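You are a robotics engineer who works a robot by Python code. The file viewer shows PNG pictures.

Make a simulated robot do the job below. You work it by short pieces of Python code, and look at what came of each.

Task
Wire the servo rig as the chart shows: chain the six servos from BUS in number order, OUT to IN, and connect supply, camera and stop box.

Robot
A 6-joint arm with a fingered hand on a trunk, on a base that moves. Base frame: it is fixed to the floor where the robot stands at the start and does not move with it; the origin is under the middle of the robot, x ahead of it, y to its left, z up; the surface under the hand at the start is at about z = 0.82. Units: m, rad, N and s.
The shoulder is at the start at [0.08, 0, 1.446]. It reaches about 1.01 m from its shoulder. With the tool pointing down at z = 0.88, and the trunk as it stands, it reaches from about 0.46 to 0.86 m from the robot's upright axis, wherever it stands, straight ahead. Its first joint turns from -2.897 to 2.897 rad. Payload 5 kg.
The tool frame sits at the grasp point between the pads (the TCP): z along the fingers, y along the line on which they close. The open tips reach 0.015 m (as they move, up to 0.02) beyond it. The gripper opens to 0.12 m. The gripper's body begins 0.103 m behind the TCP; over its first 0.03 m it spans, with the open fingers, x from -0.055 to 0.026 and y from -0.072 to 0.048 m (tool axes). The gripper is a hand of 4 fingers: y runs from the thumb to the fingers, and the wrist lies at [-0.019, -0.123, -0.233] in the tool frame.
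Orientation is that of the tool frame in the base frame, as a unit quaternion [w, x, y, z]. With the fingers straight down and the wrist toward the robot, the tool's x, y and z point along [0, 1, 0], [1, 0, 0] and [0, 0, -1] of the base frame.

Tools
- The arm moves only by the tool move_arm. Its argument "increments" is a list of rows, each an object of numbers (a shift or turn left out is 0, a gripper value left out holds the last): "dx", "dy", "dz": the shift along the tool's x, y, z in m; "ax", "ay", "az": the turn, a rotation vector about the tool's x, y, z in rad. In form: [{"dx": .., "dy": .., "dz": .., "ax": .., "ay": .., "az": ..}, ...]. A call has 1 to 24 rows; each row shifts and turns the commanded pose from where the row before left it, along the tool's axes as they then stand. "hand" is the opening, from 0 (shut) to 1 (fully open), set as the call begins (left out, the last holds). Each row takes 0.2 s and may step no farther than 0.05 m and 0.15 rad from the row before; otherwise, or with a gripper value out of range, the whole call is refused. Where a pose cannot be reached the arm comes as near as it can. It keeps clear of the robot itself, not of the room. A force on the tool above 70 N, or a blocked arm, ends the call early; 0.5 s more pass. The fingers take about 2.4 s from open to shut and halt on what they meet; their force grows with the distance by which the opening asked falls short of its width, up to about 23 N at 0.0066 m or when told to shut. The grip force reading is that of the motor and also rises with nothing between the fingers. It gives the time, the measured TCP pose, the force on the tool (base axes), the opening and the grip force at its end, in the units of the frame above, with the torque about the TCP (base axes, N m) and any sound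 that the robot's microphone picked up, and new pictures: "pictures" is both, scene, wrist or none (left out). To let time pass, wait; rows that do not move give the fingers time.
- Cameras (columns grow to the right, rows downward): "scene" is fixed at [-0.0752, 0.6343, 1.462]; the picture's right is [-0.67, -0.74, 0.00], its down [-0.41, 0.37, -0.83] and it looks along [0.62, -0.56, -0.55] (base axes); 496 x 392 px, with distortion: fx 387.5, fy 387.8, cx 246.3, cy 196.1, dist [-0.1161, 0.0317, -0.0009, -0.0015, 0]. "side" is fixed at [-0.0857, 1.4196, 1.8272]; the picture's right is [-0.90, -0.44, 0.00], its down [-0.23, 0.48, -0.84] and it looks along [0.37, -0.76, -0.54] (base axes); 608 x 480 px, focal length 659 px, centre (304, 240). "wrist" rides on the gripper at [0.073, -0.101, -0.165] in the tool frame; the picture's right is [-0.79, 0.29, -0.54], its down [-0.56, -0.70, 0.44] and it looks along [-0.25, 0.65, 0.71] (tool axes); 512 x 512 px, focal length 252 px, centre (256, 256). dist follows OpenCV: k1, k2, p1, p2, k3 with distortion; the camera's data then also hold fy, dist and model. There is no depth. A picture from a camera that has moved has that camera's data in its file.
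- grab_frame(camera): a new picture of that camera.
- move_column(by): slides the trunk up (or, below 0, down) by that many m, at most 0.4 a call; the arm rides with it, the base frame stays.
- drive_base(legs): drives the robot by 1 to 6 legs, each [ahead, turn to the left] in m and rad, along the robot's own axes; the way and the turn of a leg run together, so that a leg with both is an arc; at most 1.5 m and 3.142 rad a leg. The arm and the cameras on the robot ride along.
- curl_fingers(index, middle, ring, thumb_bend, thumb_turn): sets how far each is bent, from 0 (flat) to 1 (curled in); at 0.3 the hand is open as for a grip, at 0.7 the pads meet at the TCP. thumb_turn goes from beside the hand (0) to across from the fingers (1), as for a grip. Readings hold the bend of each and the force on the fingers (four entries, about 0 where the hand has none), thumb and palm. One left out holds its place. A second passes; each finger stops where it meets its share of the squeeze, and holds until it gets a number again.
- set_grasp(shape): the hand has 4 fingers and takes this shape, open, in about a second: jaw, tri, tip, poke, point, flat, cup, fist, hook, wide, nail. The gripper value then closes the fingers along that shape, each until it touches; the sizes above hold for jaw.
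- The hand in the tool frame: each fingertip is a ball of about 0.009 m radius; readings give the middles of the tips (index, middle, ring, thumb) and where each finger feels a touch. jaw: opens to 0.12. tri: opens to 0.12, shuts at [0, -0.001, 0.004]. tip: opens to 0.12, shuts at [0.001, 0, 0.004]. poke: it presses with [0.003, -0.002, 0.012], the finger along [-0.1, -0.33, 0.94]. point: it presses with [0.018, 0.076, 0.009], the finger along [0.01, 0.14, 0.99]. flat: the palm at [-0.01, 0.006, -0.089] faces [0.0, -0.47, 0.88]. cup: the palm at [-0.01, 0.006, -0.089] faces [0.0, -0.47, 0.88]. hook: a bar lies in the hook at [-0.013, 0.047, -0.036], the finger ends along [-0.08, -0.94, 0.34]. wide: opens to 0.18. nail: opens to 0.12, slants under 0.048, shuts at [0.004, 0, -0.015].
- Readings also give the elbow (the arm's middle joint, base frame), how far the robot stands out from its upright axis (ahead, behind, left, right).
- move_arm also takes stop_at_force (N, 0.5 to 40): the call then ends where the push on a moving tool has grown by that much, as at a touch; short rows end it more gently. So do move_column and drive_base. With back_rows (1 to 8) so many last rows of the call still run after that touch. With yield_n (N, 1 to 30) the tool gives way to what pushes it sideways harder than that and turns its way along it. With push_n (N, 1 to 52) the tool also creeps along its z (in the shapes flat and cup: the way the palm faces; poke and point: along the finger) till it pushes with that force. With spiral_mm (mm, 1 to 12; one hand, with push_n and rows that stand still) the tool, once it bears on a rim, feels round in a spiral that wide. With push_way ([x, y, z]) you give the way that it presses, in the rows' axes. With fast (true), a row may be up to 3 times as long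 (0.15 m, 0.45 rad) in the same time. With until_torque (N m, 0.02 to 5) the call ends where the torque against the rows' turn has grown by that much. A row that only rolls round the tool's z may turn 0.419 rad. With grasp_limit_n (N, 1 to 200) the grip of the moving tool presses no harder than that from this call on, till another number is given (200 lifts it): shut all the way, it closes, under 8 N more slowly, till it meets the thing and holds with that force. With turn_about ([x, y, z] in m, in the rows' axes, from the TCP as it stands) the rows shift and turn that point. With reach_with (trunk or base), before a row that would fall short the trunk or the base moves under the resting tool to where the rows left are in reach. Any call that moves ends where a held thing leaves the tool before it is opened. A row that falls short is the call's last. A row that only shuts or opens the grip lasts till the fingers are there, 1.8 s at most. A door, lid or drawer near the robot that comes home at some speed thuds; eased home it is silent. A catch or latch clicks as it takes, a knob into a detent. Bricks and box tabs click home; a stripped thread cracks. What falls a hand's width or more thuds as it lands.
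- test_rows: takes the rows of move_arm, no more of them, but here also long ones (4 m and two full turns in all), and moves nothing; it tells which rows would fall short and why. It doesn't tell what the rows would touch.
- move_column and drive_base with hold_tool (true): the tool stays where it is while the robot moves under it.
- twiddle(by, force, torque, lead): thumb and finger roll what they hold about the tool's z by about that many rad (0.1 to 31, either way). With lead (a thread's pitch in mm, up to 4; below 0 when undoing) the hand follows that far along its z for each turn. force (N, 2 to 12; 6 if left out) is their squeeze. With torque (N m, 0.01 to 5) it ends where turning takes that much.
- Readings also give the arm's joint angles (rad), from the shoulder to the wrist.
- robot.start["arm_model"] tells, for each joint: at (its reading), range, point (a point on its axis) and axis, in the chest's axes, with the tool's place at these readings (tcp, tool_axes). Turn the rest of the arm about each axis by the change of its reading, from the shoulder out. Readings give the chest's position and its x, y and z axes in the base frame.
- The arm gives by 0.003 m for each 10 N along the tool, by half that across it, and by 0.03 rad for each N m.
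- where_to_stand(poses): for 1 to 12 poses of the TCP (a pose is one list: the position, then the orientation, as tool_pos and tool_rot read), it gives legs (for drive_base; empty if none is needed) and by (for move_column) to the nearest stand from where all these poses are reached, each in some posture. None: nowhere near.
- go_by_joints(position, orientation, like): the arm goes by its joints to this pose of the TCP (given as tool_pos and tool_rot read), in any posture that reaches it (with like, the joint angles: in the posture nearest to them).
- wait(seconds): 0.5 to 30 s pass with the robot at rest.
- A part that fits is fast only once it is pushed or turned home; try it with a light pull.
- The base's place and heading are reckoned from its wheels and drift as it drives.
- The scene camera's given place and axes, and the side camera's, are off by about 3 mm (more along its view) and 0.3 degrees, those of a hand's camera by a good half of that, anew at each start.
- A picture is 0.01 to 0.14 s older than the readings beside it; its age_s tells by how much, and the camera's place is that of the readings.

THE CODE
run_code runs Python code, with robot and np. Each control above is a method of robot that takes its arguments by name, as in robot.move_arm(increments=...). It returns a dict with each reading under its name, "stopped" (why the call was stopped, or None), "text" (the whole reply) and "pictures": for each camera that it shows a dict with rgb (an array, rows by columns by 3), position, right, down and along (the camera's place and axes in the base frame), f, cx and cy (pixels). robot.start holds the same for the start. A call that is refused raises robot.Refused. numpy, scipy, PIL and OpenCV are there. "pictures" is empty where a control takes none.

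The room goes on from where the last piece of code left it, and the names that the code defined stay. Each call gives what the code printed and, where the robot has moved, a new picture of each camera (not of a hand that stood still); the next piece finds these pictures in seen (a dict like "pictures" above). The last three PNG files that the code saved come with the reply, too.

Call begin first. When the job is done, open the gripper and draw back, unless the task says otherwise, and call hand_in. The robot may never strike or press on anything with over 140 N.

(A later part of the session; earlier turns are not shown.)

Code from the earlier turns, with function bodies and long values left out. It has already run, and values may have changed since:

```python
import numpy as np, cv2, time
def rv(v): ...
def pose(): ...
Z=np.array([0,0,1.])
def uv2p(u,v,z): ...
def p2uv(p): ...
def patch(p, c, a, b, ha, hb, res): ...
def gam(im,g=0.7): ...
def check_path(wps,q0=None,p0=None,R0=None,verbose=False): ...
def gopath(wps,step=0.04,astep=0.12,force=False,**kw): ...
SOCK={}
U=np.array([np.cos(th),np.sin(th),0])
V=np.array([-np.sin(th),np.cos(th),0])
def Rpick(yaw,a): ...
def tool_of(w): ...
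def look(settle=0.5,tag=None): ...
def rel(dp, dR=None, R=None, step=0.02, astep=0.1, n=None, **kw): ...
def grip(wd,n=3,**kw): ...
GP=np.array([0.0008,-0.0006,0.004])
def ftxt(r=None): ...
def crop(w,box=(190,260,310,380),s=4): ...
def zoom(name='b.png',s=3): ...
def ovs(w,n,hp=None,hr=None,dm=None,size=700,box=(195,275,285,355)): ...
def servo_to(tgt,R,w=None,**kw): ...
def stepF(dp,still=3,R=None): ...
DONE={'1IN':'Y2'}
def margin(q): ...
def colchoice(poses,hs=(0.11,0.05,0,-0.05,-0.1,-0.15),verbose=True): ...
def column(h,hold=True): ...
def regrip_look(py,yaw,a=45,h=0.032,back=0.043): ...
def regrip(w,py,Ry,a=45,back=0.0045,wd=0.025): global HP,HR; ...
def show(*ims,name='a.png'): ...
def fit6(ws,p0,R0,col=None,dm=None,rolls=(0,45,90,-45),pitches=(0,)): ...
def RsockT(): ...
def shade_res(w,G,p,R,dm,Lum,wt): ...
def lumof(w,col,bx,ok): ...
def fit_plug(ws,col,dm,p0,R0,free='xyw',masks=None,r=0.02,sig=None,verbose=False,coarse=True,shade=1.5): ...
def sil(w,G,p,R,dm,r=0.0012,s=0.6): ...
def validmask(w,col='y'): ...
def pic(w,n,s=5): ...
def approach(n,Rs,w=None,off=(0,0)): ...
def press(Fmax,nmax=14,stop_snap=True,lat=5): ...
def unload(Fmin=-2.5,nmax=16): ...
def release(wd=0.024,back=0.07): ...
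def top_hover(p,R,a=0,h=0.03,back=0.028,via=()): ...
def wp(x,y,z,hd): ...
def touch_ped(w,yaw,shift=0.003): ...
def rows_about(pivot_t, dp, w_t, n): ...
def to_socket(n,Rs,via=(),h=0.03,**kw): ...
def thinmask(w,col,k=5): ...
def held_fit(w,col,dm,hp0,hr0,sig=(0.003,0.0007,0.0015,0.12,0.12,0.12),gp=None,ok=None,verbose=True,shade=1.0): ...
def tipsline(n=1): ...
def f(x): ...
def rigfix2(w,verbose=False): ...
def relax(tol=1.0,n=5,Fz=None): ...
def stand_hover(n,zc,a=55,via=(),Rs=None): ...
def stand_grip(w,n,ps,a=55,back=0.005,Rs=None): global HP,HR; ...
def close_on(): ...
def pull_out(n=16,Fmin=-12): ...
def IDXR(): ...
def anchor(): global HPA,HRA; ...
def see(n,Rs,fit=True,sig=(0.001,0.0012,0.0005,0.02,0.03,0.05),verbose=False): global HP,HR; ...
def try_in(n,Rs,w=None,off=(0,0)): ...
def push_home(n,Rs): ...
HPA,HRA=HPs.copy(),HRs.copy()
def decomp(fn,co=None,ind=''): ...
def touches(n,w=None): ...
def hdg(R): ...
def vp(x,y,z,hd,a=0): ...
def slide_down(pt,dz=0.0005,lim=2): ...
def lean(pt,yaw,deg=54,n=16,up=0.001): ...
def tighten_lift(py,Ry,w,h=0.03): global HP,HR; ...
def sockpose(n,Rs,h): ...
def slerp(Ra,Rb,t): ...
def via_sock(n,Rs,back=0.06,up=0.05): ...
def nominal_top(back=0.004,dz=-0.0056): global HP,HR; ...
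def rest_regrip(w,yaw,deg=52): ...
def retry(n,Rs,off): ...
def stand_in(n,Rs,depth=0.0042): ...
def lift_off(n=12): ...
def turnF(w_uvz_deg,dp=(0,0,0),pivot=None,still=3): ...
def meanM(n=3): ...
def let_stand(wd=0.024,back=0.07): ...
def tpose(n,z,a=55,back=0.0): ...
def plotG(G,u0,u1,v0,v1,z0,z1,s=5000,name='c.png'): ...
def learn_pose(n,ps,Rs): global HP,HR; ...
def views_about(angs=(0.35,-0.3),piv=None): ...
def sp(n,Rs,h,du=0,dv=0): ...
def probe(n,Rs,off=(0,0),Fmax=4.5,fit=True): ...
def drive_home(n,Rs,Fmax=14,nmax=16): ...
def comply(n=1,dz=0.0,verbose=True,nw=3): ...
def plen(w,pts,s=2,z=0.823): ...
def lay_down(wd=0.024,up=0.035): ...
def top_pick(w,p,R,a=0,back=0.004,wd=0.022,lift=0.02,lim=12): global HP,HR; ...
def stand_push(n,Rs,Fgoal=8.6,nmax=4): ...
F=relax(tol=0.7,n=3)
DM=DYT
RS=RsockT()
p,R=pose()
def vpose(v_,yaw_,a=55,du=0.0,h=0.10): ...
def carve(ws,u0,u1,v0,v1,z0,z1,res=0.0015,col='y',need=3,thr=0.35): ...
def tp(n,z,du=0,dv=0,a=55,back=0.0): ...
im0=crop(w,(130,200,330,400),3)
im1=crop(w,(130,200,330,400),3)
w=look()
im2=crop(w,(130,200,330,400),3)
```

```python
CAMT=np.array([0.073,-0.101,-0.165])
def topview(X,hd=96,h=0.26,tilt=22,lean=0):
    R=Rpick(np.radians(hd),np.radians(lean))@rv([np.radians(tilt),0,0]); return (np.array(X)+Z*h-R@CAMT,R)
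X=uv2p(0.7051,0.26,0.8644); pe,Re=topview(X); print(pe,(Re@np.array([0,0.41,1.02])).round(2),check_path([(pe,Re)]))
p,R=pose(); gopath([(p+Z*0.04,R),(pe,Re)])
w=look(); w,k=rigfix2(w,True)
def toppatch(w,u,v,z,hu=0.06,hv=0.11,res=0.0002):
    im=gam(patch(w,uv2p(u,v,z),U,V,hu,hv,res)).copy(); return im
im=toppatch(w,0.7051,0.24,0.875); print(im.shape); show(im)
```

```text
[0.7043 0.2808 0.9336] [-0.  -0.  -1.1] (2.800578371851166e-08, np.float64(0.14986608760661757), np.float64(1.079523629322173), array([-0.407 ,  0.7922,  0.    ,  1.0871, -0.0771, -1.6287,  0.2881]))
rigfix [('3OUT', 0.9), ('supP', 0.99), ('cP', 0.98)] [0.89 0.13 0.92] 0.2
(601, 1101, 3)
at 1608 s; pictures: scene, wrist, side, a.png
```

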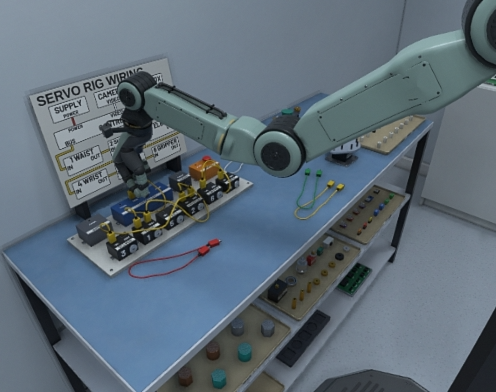

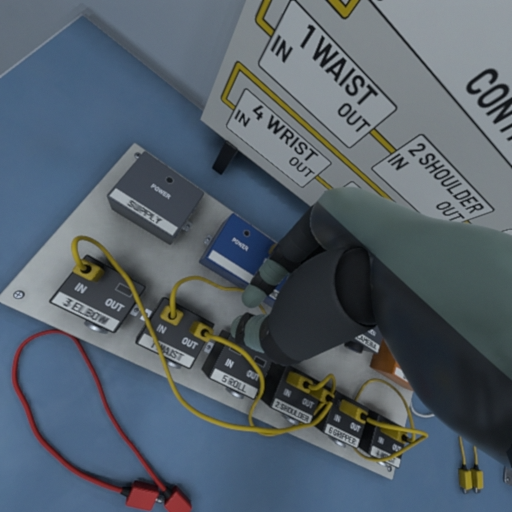

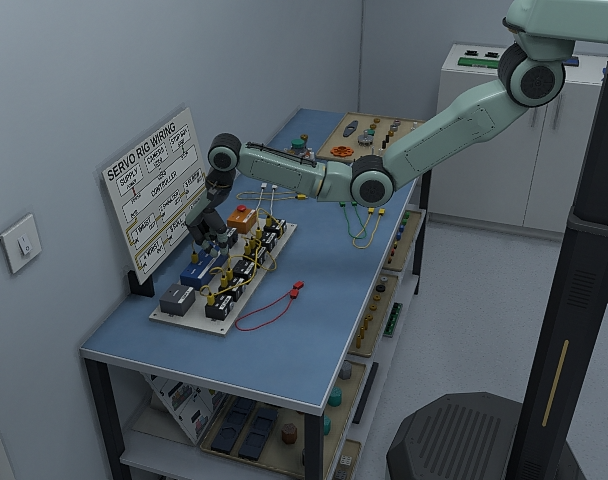

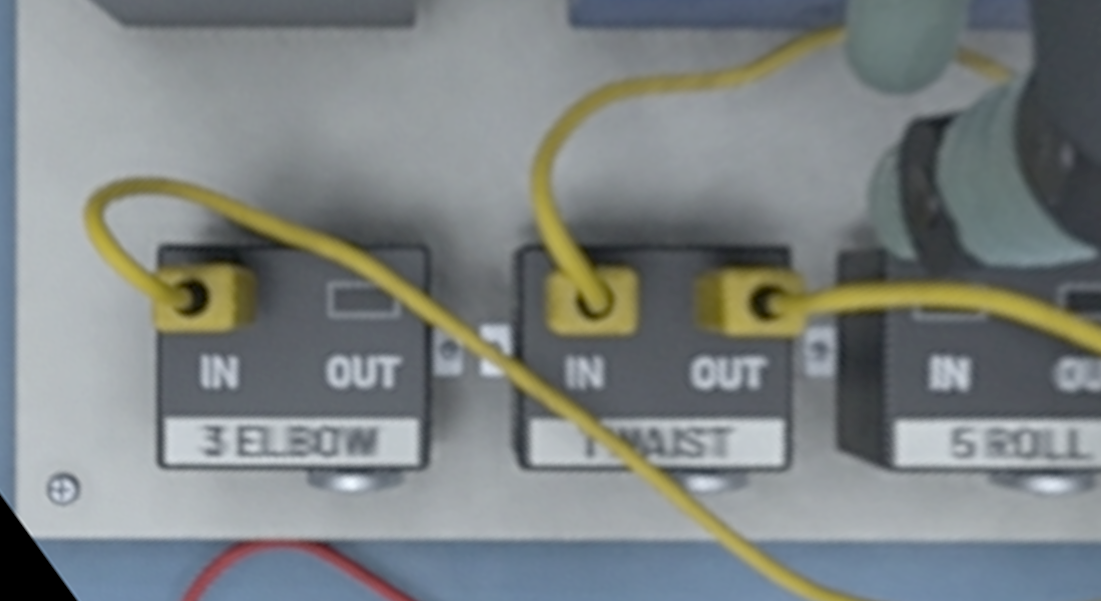

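```python
grip(0.008,3)
gopath([tp('3OUT',0.07,-0.03,-0.018,62),tp('3OUT',0.03,-0.038,-0.018,62)],step=0.01,stop_at_force=2.5)
w=look(); w,k=rigfix2(w,True); pt_,Rt_=tp('3OUT',0.0125,-0.038,-0.018,62)
servo_to(pt_,Rt_,w,step=0.003,stop_at_force=2); ftxt()
r=rel(U*0.058,step=0.003,stop_at_force=2.5); ftxt()
w=look(); im1=crop(w,(130,200,330,400),3)
rel(-U*0.002+Z*0.004,step=0.003); p,R=pose(); rel(-R[:,2]*0.05,step=0.006,stop_at_force=2.5)
p,R=pose(); gopath([(p+Z*0.02,R),(pe,Re)]); w=look(); w,k=rigfix2(w,True)
show(im1,toppatch(w,0.7051,0.24,0.875))
```

```text
rigfix [('3OUT', 0.87), ('supP', 0.96)] [0.04 0.68 0.23] 0.05
t 1617.3 pos [0.6256, 0.3437, 0.8805] F [-0.2, 0.6, -1.8] M [-0.02, -0.02, -0.05] w 0.0073 gf 0.0 ff [0.0, 0.0, 0.1, 0.0, 0.0, 0.1] tips [0.0018, 0.0138, 0.0049] [-0.0002, -0.0142, 0.0038] touch None stop None []
t 1621.7 pos [0.6827, 0.352, 0.8801] F [-0.2, -0.1, 0.1] M [-0.03, -0.01, -0.03] w 0.0071 gf 0.2 ff [0.0, 0.0, 0.0, 0.0, 0.0, 0.1] tips [0.0018, 0.0138, 0.0049] [-0.0002, -0.0142, 0.0038] touch None stop None []
rigfix [('3OUT', 0.99), ('supP', 0.99), ('cP', 0.98)] [1.27 0.39 0.07] 0.04
at 1628 s; pictures: scene, wrist, side, a.png
```

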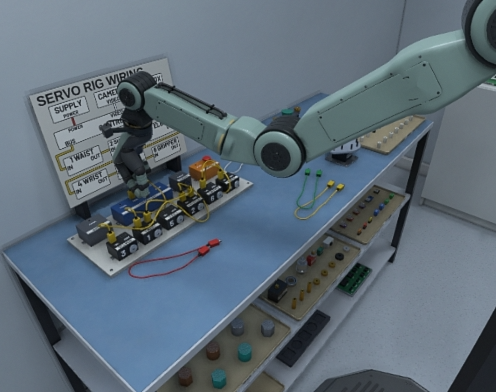

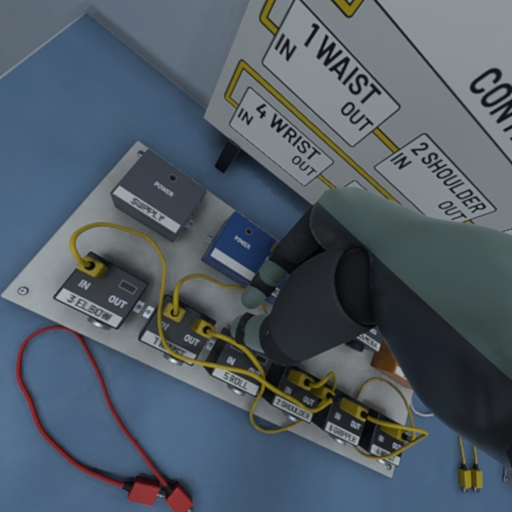

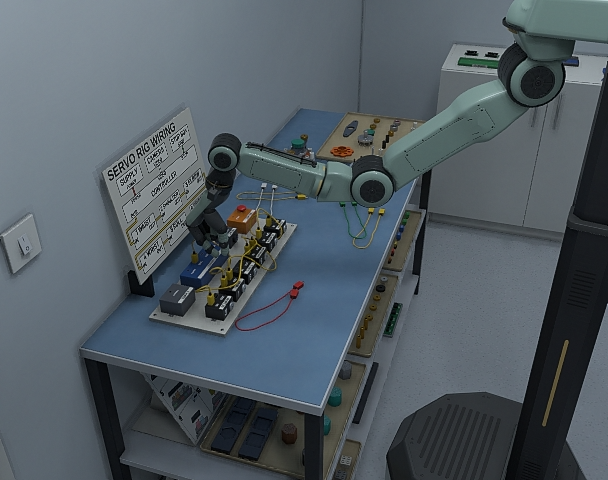

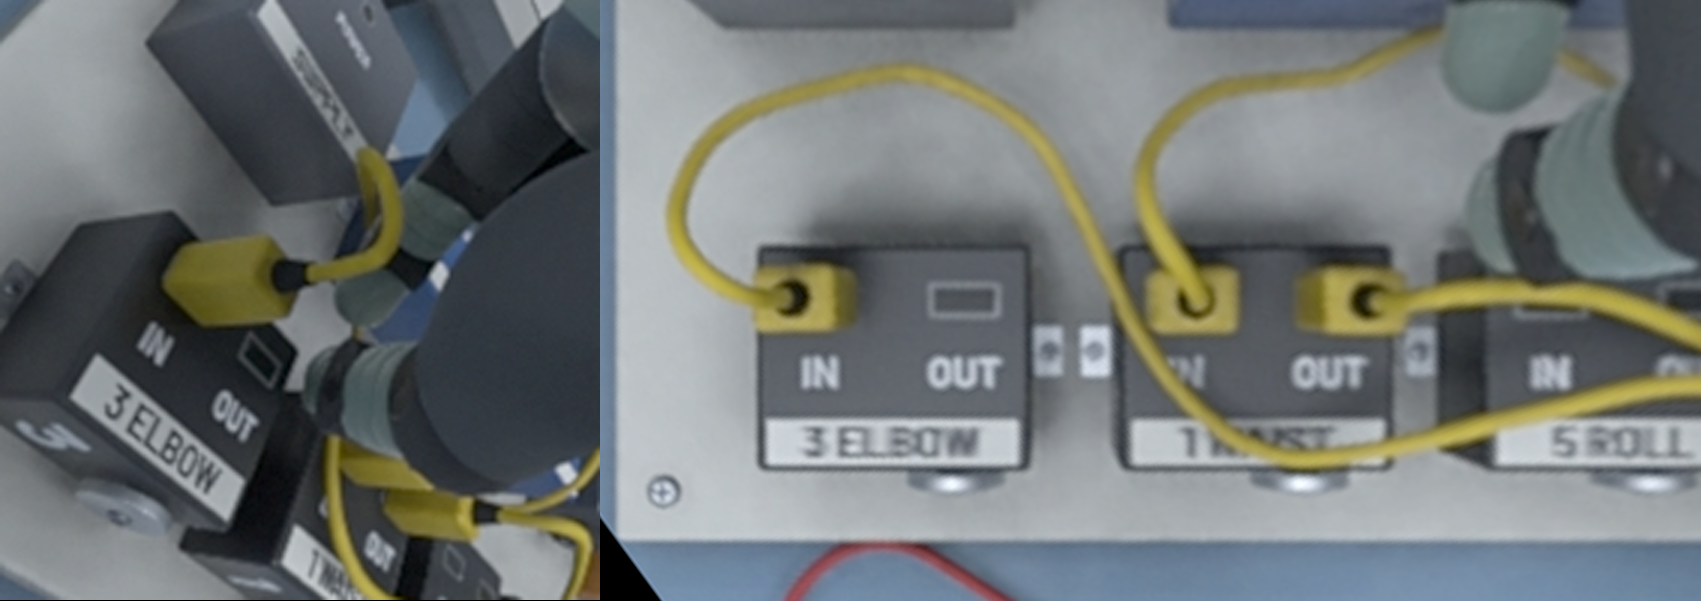

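```python
grip(0.024,3); p,R=pose()
gopath([(p+Z*0.03,R),tp('6IN',0.022,back=0.13)],step=0.03); column(-0.03)
w,ps,im=stand_hover('6IN',0.0170,via=[tpose('6IN',0.022,back=0.07)])
im1=crop(w,(150,240,330,400),3)
w,im2=stand_grip(w,'6IN',ps); ftxt()
show(im,im1,crop(w,(150,240,330,400),3),im2[:,:360])
```

```text
rigfix [('5IN', 0.77), ('5OUT', 0.84), ('6IN', 0.72), ('cV', 0.96), ('cS', 0.97), ('camV', 0.93)] [ 0.13 -0.05 -0.35] 0.29
stands at [ 0.   0.  17.8] cost 41
off mm [0.7 0.6 0.1]
t 1640.7 pos [0.6992, 0.0964, 0.891] F [0.13, -0.38, 0.37] M [0.0, 0.01, 0.01] w 0.0223 gf 0.0 ff [0.1, 0.0, 0.1, 0.1, 0.0, 0.0] tips [0.0014, 0.0207, 0.0051] [-0.0002, -0.0217, 0.0042] touch None stop None []
at 1641 s; pictures: scene, wrist, side, a.png
```

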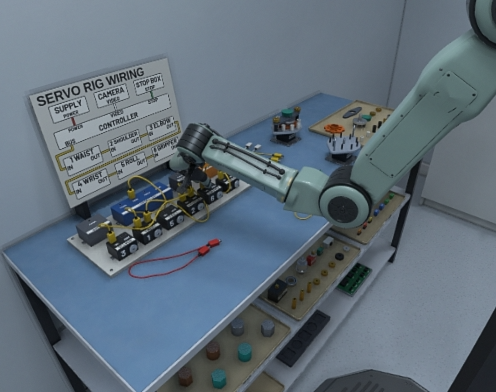

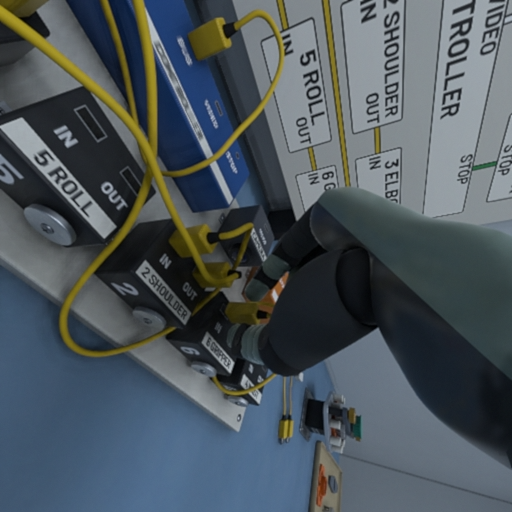

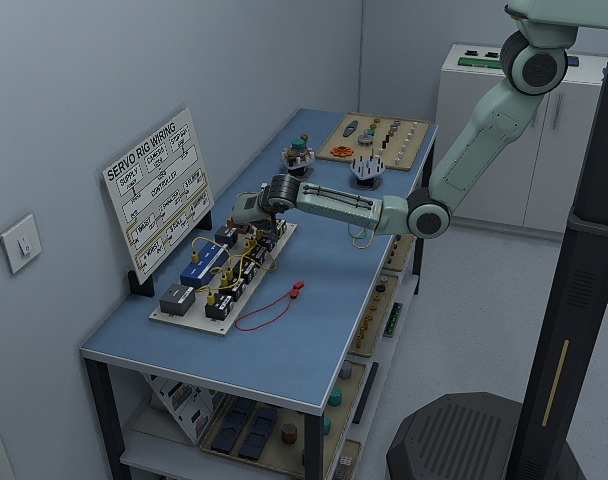

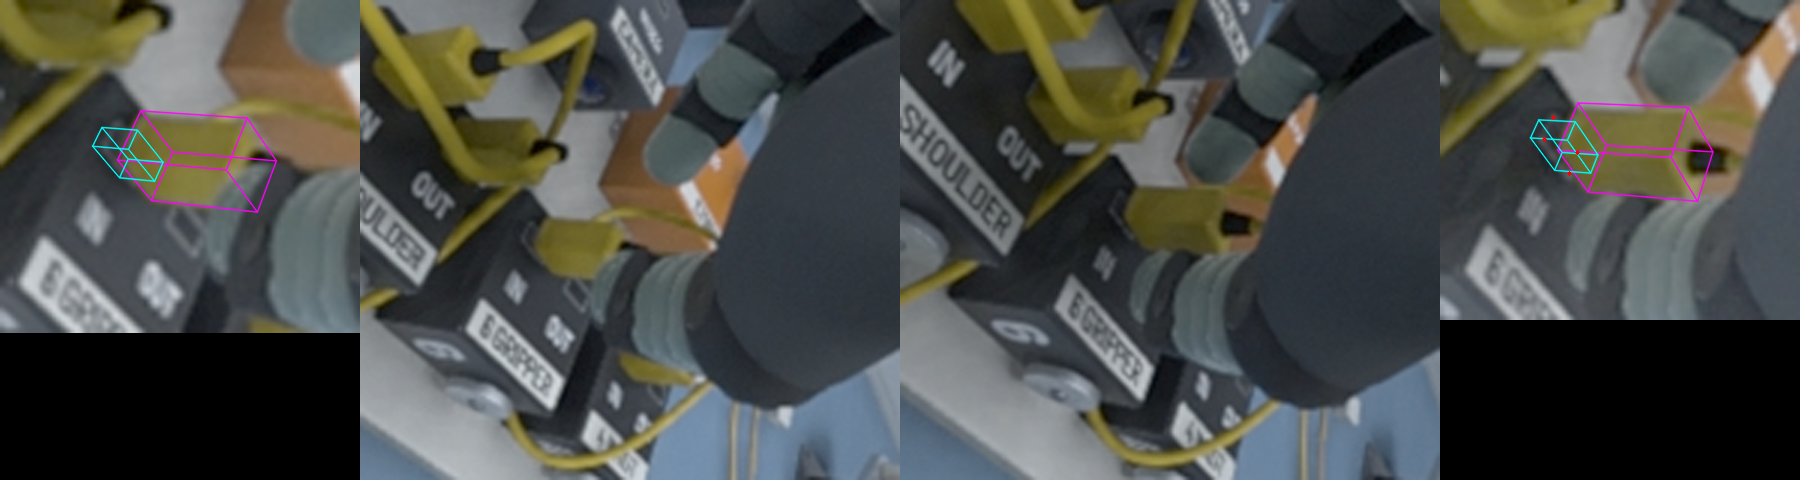

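```python
close_on(); print(*[x_.round(3) for x_ in meanM()])
w=learn_pose('6IN',ps,RS); print(touches('6IN',w)); im1=pic(w,'6IN',4)
F=pull_out(); rel([0,0,0.008],step=0.003)
w,t,e=see('6IN',RS,fit=False,verbose=True); ftxt(); im2=pic(w,'6IN',4)
w,t,e=see('6IN',RS,fit=True,verbose=True)
show(im1,im2,ovs(w,'6IN',dm=DM,size=360))
```

```text
relaxed [ 0.  -0.1 -0.1]
relaxed [ 0.4 -0.4 -0.1]
t 1645.9 pos [0.6994, 0.0961, 0.8906] F [0.5, -0.38, -0.11] M [0.05, -0.05, 0.0] w 0.0082 gf 12.3 ff [11.6, 0.0, 0.0, 0.0, 10.8, 0.0] tips [0.0039, 0.0105, 0.0049] [-0.0002, -0.0137, 0.0018] touch [[0.0034, 0.005, 0.005], None, None, [0.0006, -0.0076, 0.0027]] stop None []
[ 0.626 -0.278  0.233] [-0.004 -0.003  0.005]
rigfix [('5IN', 0.95), ('5OUT', 0.79), ('cV', 0.96), ('cS', 0.96)] [0.08 1.56 0.19] 0.34
rigfix [('5IN', 0.94), ('5OUT', 0.79), ('cV', 0.96), ('cS', 0.96)] [0.1  1.55 0.21] 0.32
HP old [ 3.3 -1.3  8.5] new [[3.5, -1.5, 8.1], [3.5, -1.5, 8.2]] tips mid [ 1.8 -1.6  3.4]
[[6.8, 1.5, 20.7], [-5.7, 0.1, 24.2]]
pull -0.9/91.2 -3.0/93.1 -2.3/93.2 -0.3/95.2 -0.3/96.9 0.5/97.1 -0.1/98.2 -0.5/99.2 -0.3/99.5 F [-0.  -0.2 -0.3]
rigfix [('5OUT', 0.74), ('6IN', 0.89), ('cV', 0.96), ('cS', 0.97), ('camV', 0.92)] [ 0.36  0.94 -0.6 ] 0.57
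tip-socket uvz mm [-0.28  0.14 13.49] tilt about u,v,z deg [ 0.   0.1 -0. ]
t 1658.1 pos [0.6994, 0.0965, 0.9092] F [0.24, 0.12, -0.13] M [-0.01, 0.0, 0.0] w 0.0072 gf 11.4 ff [10.9, 0.0, 0.0, 0.1, 11.1, 0.1] tips [0.0039, 0.0105, 0.0049] [0.0006, -0.0143, 0.0034] touch [[0.0018, 0.005, 0.005], None, None, [0.0008, -0.0069, 0.0024]] stop None []
rigfix [('5OUT', 0.74), ('6IN', 0.89), ('cV', 0.96), ('cS', 0.97), ('camV', 0.93)] [ 0.38  0.94 -0.6 ] 0.55
held mm [ 0.34 -0.74 -0.55] deg [ 0.4 -2.2  0.9] cost 136
tip-socket uvz mm [-0.01  0.63 13.13] tilt about u,v,z deg [ 2.3  1.  -0.4]
at 1659 s; pictures: scene, wrist, side, a.png
```

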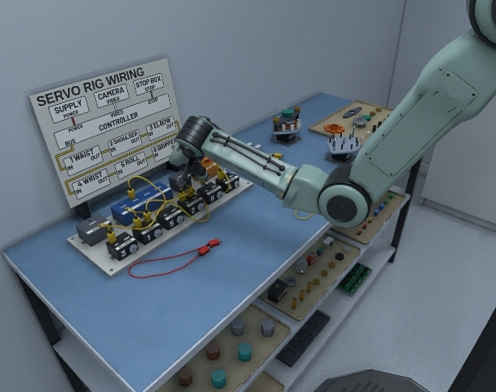

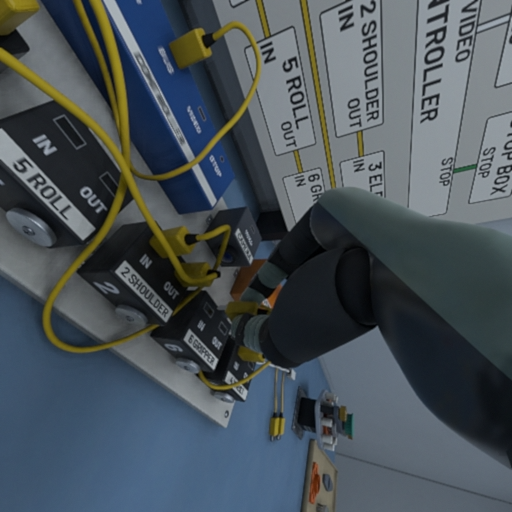

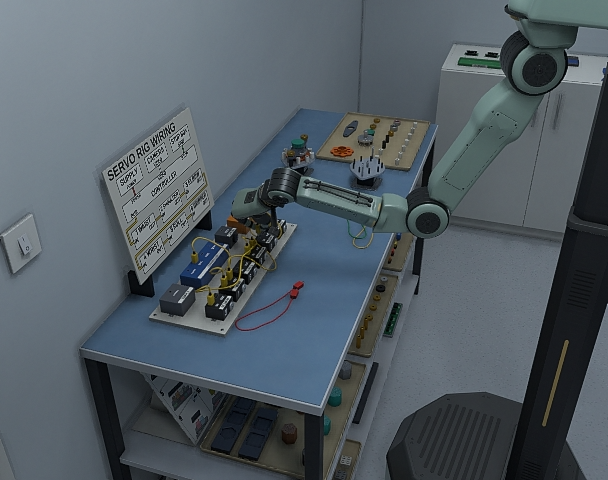

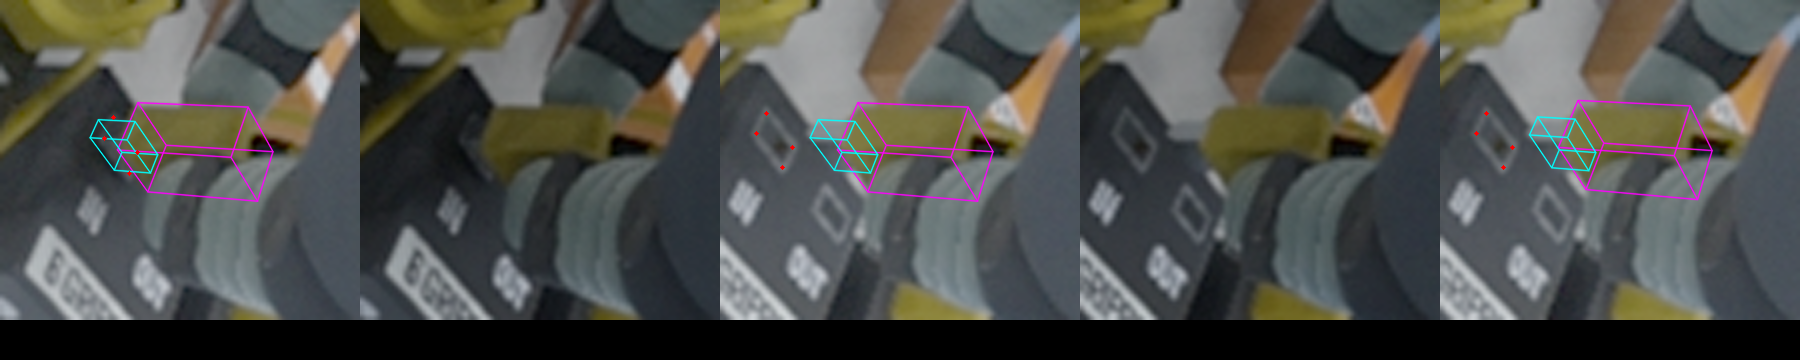

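```python
HP=HPA.copy(); HR=HRA.copy()
path=[sp('6IN',RS,0.06,-0.01,0),sp('6IN',RS,0.17,-0.02,0.0),sp('6IN',RS,0.19,-0.025,0.12),sp('3OUT',RS,0.15,-0.035,-0.05)]
print(check_path(path))
gopath(path,step=0.015,stop_at_force=2); ftxt()
zoom()
```

```text
(2.9015915011972774e-08, np.float64(0.1285730755053116), np.float64(1.0489146191463548), array([-0.7868,  0.6473,  0.    ,  1.4412, -0.8373, -1.7234,  0.1543]))
t 1675.2 pos [0.6328, 0.3158, 1.0437] F [-0.1, -0.4, -0.3] M [-0.02, 0.01, 0.02] w 0.0071 gf 12.1 ff [11.4, 0.0, 0.0, 0.1, 11.4, 0.0] tips [0.0018, 0.0103, 0.0057] [-0.0006, -0.0151, 0.0017] touch [[0.0019, 0.004, 0.005], None, None, [0.0013, -0.0077, 0.0043]] stop None []
at 1675 s; pictures: scene, wrist, side, b.png
```

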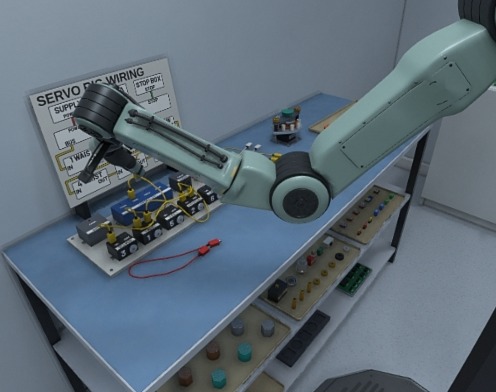

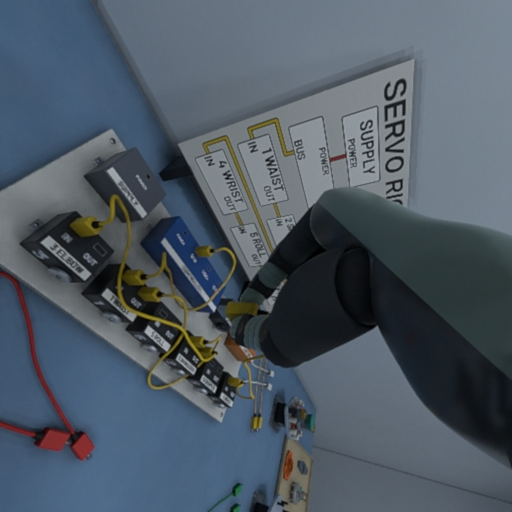

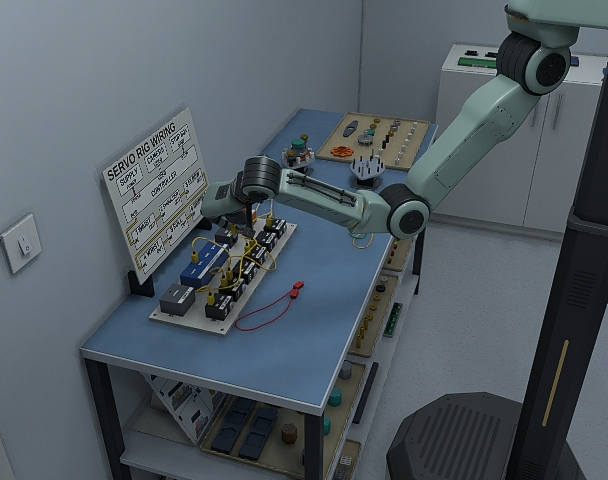

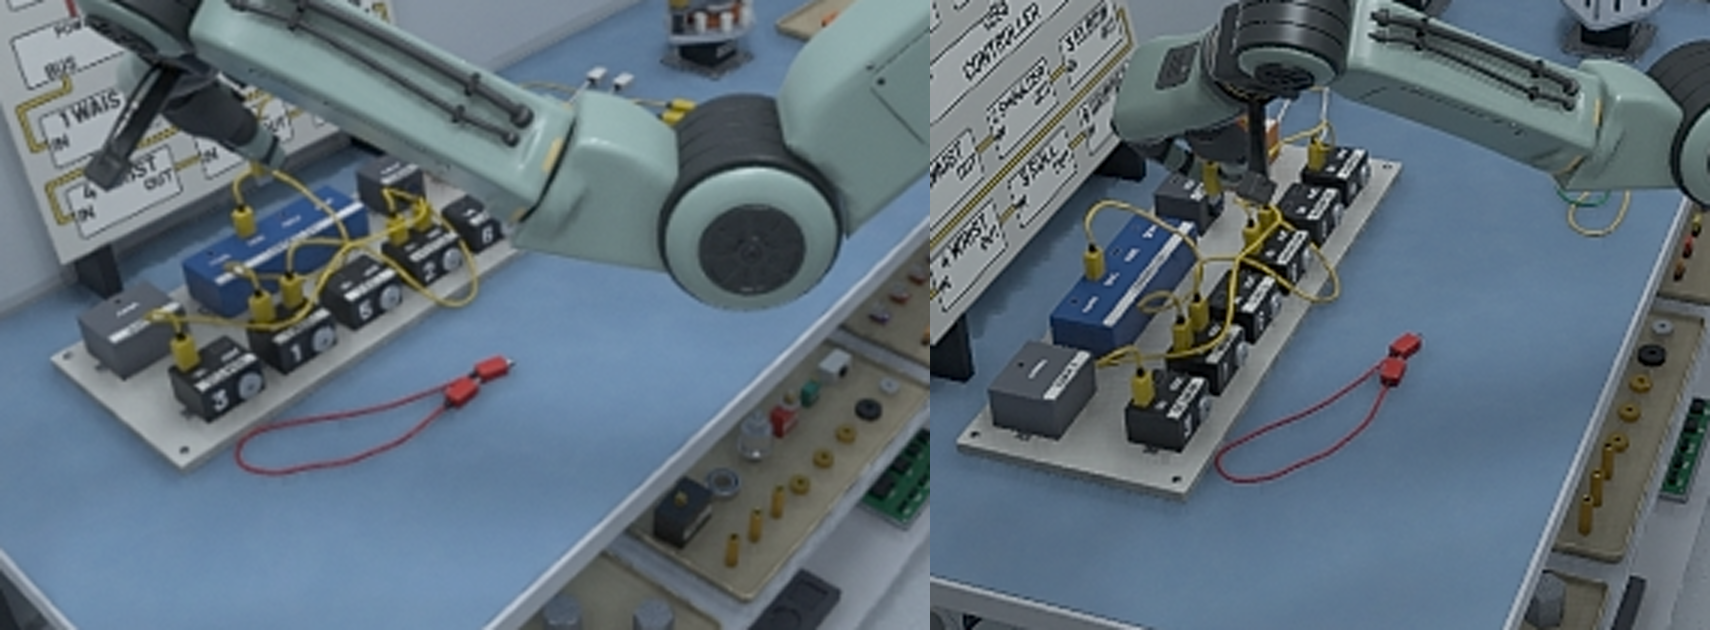

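```python
column(-0.06)
gopath([sp('3OUT',RS,0.08,-0.045,-0.005),sp('3OUT',RS,0.025,-0.045,0.0),sp('3OUT',RS,0.012,0,0.0)],step=0.01,stop_at_force=2); ftxt()
w,t,e=see('3OUT',RS,fit=False,verbose=True); print(stepF([0,0,0]))
show(pic(w,'3OUT',5),cv2.resize(gam(w['rgb']),None,fx=1.2,fy=1.2))
```

```text
t 1684.7 pos [0.6645, 0.3698, 0.9046] F [0.1, 0.5, 0.2] M [-0.03, 0.01, 0.02] w 0.0057 gf 12.0 ff [11.4, 0.0, 0.0, 0.0, 11.3, 0.0] tips [0.0021, 0.011, 0.005] [-0.0005, -0.0136, 0.004] touch [[0.0017, 0.005, 0.0048], None, None, [0.0008, -0.0069, 0.0032]] stop None []
rigfix [('3OUT', 0.91), ('supP', 0.96)] [ 0.26  1.54 -0.  ] 0.03
tip-socket uvz mm [ 0.98  2.15 11.07] tilt about u,v,z deg [-0.   0.2  0.1]
[-0.1345 -0.2546 -0.19  ]
at 1686 s; pictures: scene, wrist, side, a.png
```

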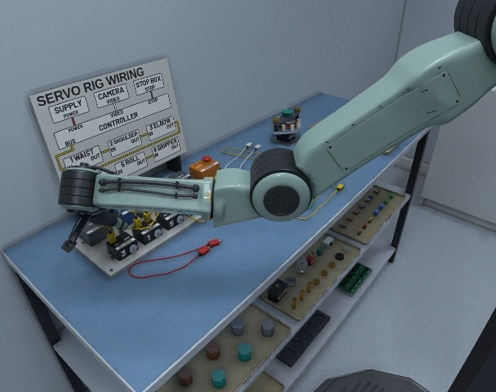

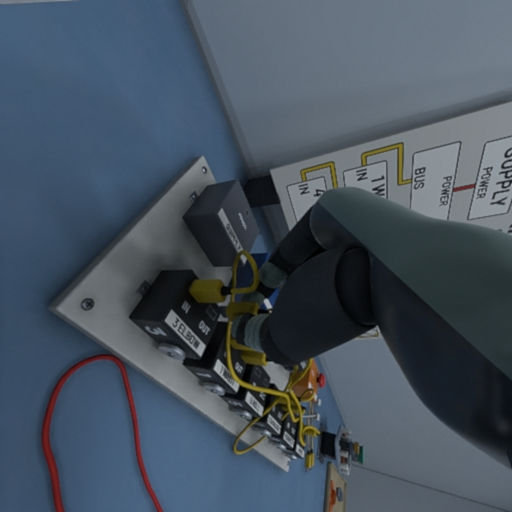

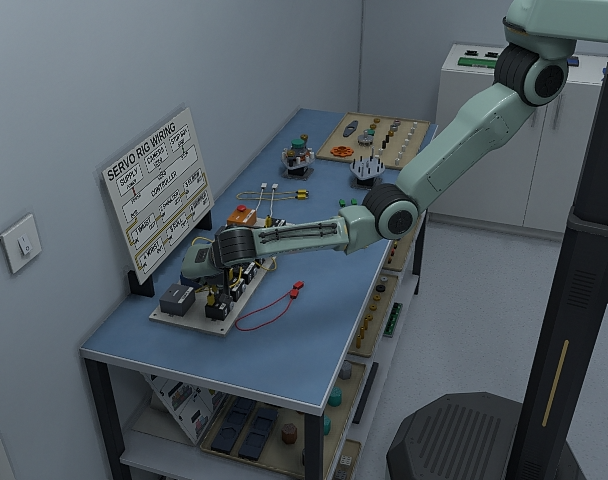

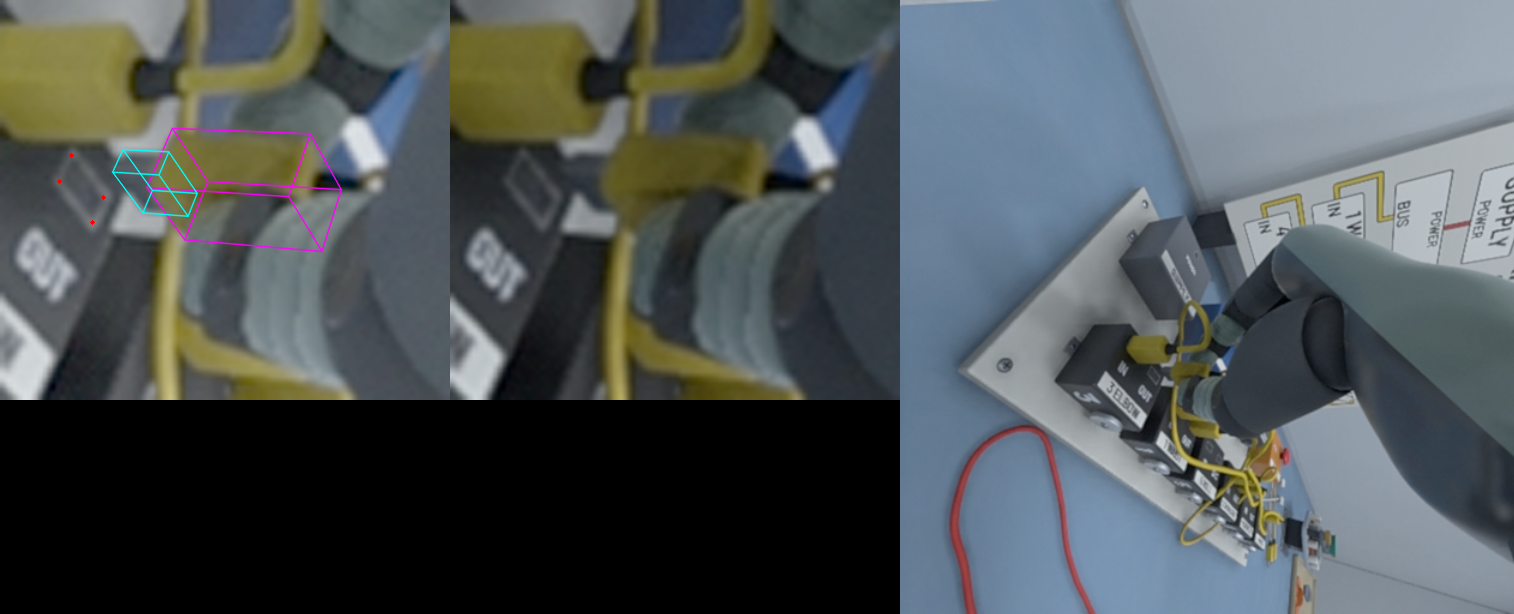

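```python
w,t,F,im=probe('3OUT',RS,(0,0),fit=False); ftxt(); print(*[x_.round(3) for x_ in meanM()]); show(im)
```

```text
tip-socket uvz mm [ 0.9   2.08 11.  ] tilt about u,v,z deg [-0.   0.2  0.1]
tip-socket uvz mm [ 0.21 -0.23  2.9 ] tilt about u,v,z deg [0.  0.1 0.1]
1.9:-0.1(0.1,-0.6) 0.9:-0.0(0.1,-0.2) -0.1:0.7(1.1,-0.1) -1.1:1.4(1.0,-0.2) -2.1:2.1(0.5,0.0) -3.1:3.2(1.7,0.1) -4.1:3.8(0.9,-0.4) -5.1:5.3(0.7,-0.2)
tip-socket uvz mm [ 0.32 -0.14 -3.32] tilt about u,v,z deg [ 0.  -0.1  0. ]
t 1695.3 pos [0.6631, 0.3677, 0.8905] F [1.13, -0.4, 4.95] M [0.03, 0.0, -0.01] w 0.0058 gf 11.9 ff [12.2, 0.1, 0.0, 0.0, 11.8, 0.0] tips [0.0021, 0.011, 0.005] [0.0002, -0.0146, 0.0033] touch [[0.0018, 0.0062, 0.0056], None, None, [-0.0003, -0.0054, 0.0033]] stop None []
[ 0.787 -0.205  4.773] [ 0.043 -0.004 -0.002]
at 1697 s; pictures: scene, wrist, side, a.png
```

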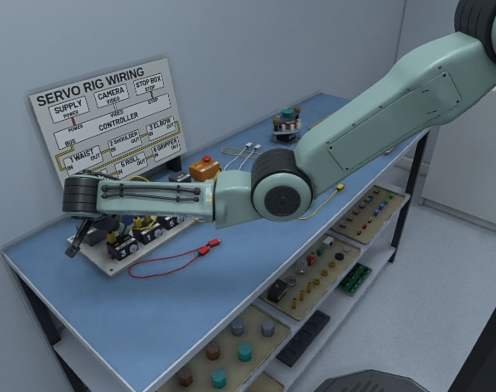

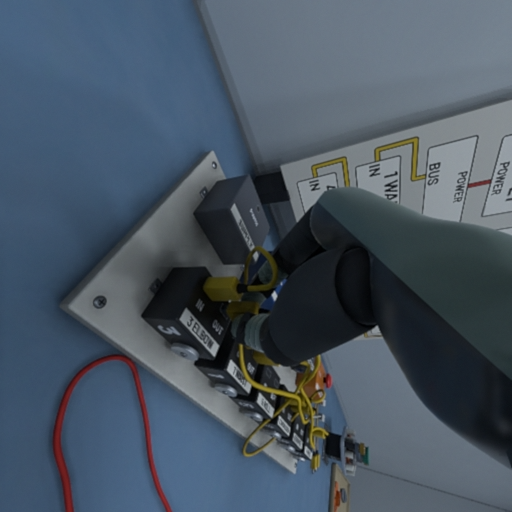

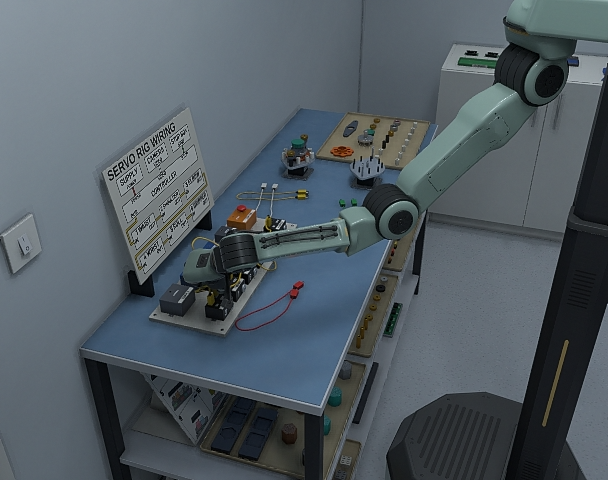

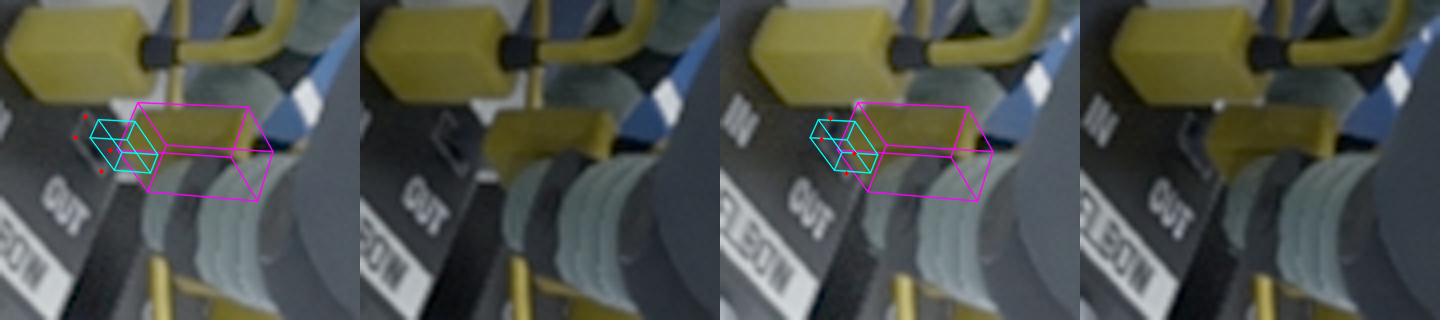

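```python
ok_,im=drive_home('3OUT',RS,Fmax=13); ftxt(); print(ok_)
if ok_:
    DONE['3OUT']='Y5'; release(wd=0.02); r=rel(Z*0.03,step=0.01,stop_at_force=3); ftxt()
    pe,Re=topview(uv2p(0.7051,0.12,0.8644),h=0.31); gopath([(pe,Re)]); w=look(); w,k=rigfix2(w,True)
    show(toppatch(w,0.72,0.10,0.88,hu=0.12,hv=0.24,res=0.0003))
else: show(im)
```

```text
F [ 0.6 -0.7  8.6] M [ 0.039  0.003 -0.012] turn [ 0.8  0.  -0. ] -> [ 1.  -0.7  8.3] []
F [ 1.2 -1.   8.2] M [0.015 0.022 0.007] turn [0. 0. 0.] -> [ 0.6 -1.   9.6] []
F [ 1.  -1.   9.5] M [ 0.037 -0.014 -0.003] turn [ 0.7 -0.  -0. ] -> [ 0.  -1.2  7.8] []
drive 6.1/90.0 6.0/91.1 7.6/90.6 8.8/90.2 8.3/90.0 9.6/89.8 7.8/88.1 8.2/87.4 SNAP
press 8.4/87.3 9.8/84.7 10.6/84.8 11.5/84.3 F [-0.5 -0.1 11.5]
tip-socket uvz mm [  0.73   1.14 -10.42] tilt about u,v,z deg [ 1.5 -0.2  0.1]
pull 10.3/84.3 8.5/84.5 7.1/84.6 5.2/84.3 3.2/84.5 3.3/84.6 1.3/85.7 -1.1/86.4 -3.7/86.7 F [-0.3  1.4 -3.7]
t 1721.8 pos [0.6626, 0.3674, 0.8867] F [-0.51, 1.34, -3.71] M [-0.01, -0.05, -0.01] w 0.0061 gf 12.0 ff [10.7, 0.0, 0.0, 0.0, 11.1, 0.0] tips [0.0043, 0.0109, 0.0048] [0.0021, -0.0148, 0.0025] touch [[0.0042, 0.0046, 0.0052], None, None, [0.0018, -0.0079, 0.0043]] stop None []
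True
t 1729.8 pos [0.6594, 0.404, 0.9826] F [-0.3, 0.2, 0.1] M [-0.01, 0.02, 0.01] w 0.0189 gf 0.0 ff [0.0, 0.1, 0.0, 0.0, 0.0, 0.0] tips [0.0006, 0.019, 0.0051] [0.0005, -0.0192, 0.0038] touch None stop None []
rigfix [('supP', 0.99), ('cP', 0.98), ('cS', 0.99)] [0.88 0.41 0.71] 0.04
at 1733 s; pictures: scene, wrist, side, a.png
```

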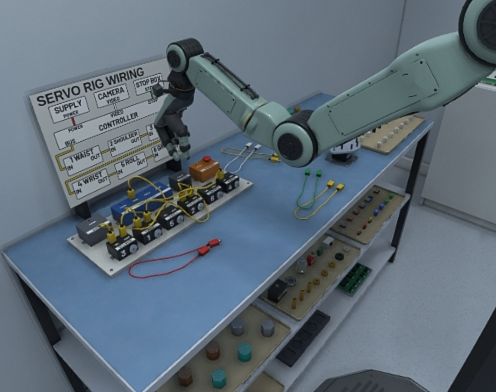

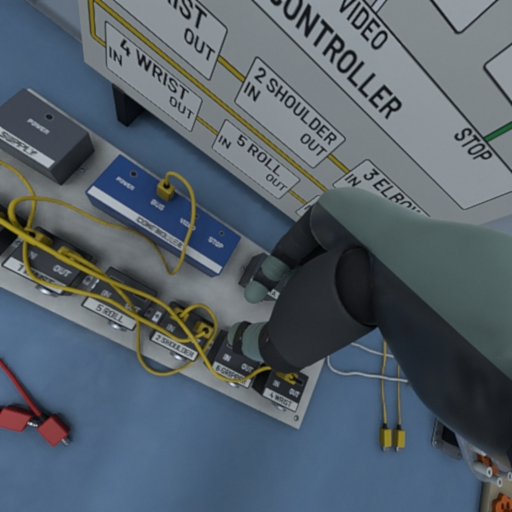

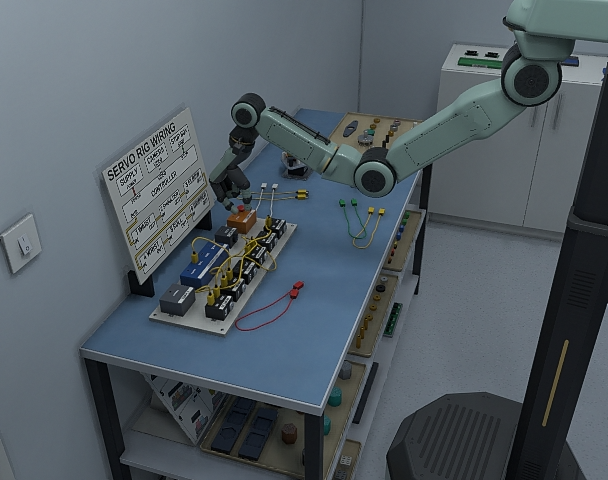

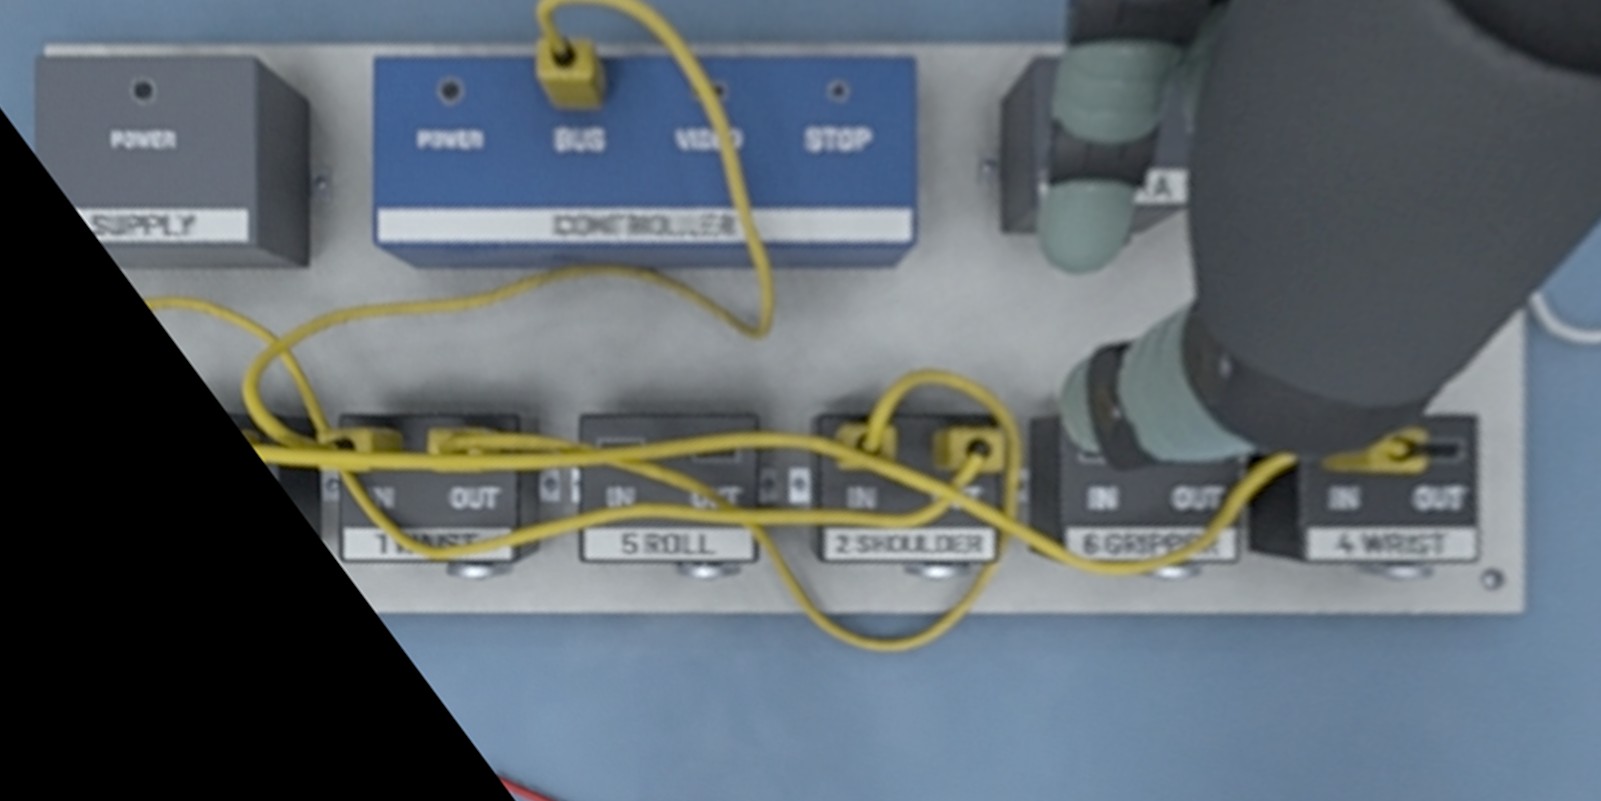

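```python
grip(0.008,4)
gopath([tp('5IN',0.09,0.042,-0.012,62),tp('5IN',0.04,0.042,-0.012,62)],step=0.015,stop_at_force=2.5)
w=look(); w,k=rigfix2(w,True); im0=crop(w,(130,200,330,400),3)
pt_,Rt_=tp('5IN',0.014,0.042,-0.012,62)
servo_to(pt_,Rt_,w,step=0.004,stop_at_force=2); ftxt()
r=rel(-U*0.085,step=0.004,stop_at_force=2); ftxt()
w=look(); im1=crop(w,(130,200,330,400),3)
rel(U*0.015+Z*0.004,step=0.004); p,R=pose(); rel(-R[:,2]*0.06+U*0.01,step=0.006,stop_at_force=2)
p,R=pose(); gopath([(p+Z*0.02,R),(pe,Re)]); w=look(); w,k=rigfix2(w,True)
show(im1,toppatch(w,0.70,0.11,0.88,hu=0.10,hv=0.18,res=0.0003))
```

```text
rigfix [('supP', 0.98), ('cP', 0.98)] [0.78 0.68 0.53] 0.06
t 1744.2 pos [0.7198, 0.2407, 0.8817] F [0.7, 0.4, 0.5] M [-0.03, -0.03, 0.0] w 0.0089 gf 0.0 ff [0.7, 0.1, 0.0, 0.1, 0.1, 0.0] tips [0.0012, 0.0119, 0.005] [-0.0006, -0.0145, 0.0023] touch [[0.0064, 0.0213, 0.0088], None, None, None] stop stopped in row 7: the force on the tool changed by as much as was asked; the commanded pose now lies on the row's line, as far along as the tool got []
t 1747.7 pos [0.669, 0.235, 0.8825] F [1.2, -0.1, 1.5] M [-0.03, 0.0, 0.01] w 0.0084 gf 0.1 ff [0.9, 0.1, 0.0, 0.0, 0.1, 0.0] tips [0.0022, 0.0135, 0.0053] [-0.0006, -0.0145, 0.0023] touch [[0.0056, 0.0141, 0.0158], None, None, None] stop stopped in row 15: the force on the tool changed by as much as was asked; the commanded pose now lies on the row's line, as far along as the tool got []
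rigfix [('supP', 0.99), ('cP', 0.98), ('cS', 0.99)] [ 0.69 -0.82  0.17] 0.11
at 1755 s; pictures: scene, wrist, side, a.png
```

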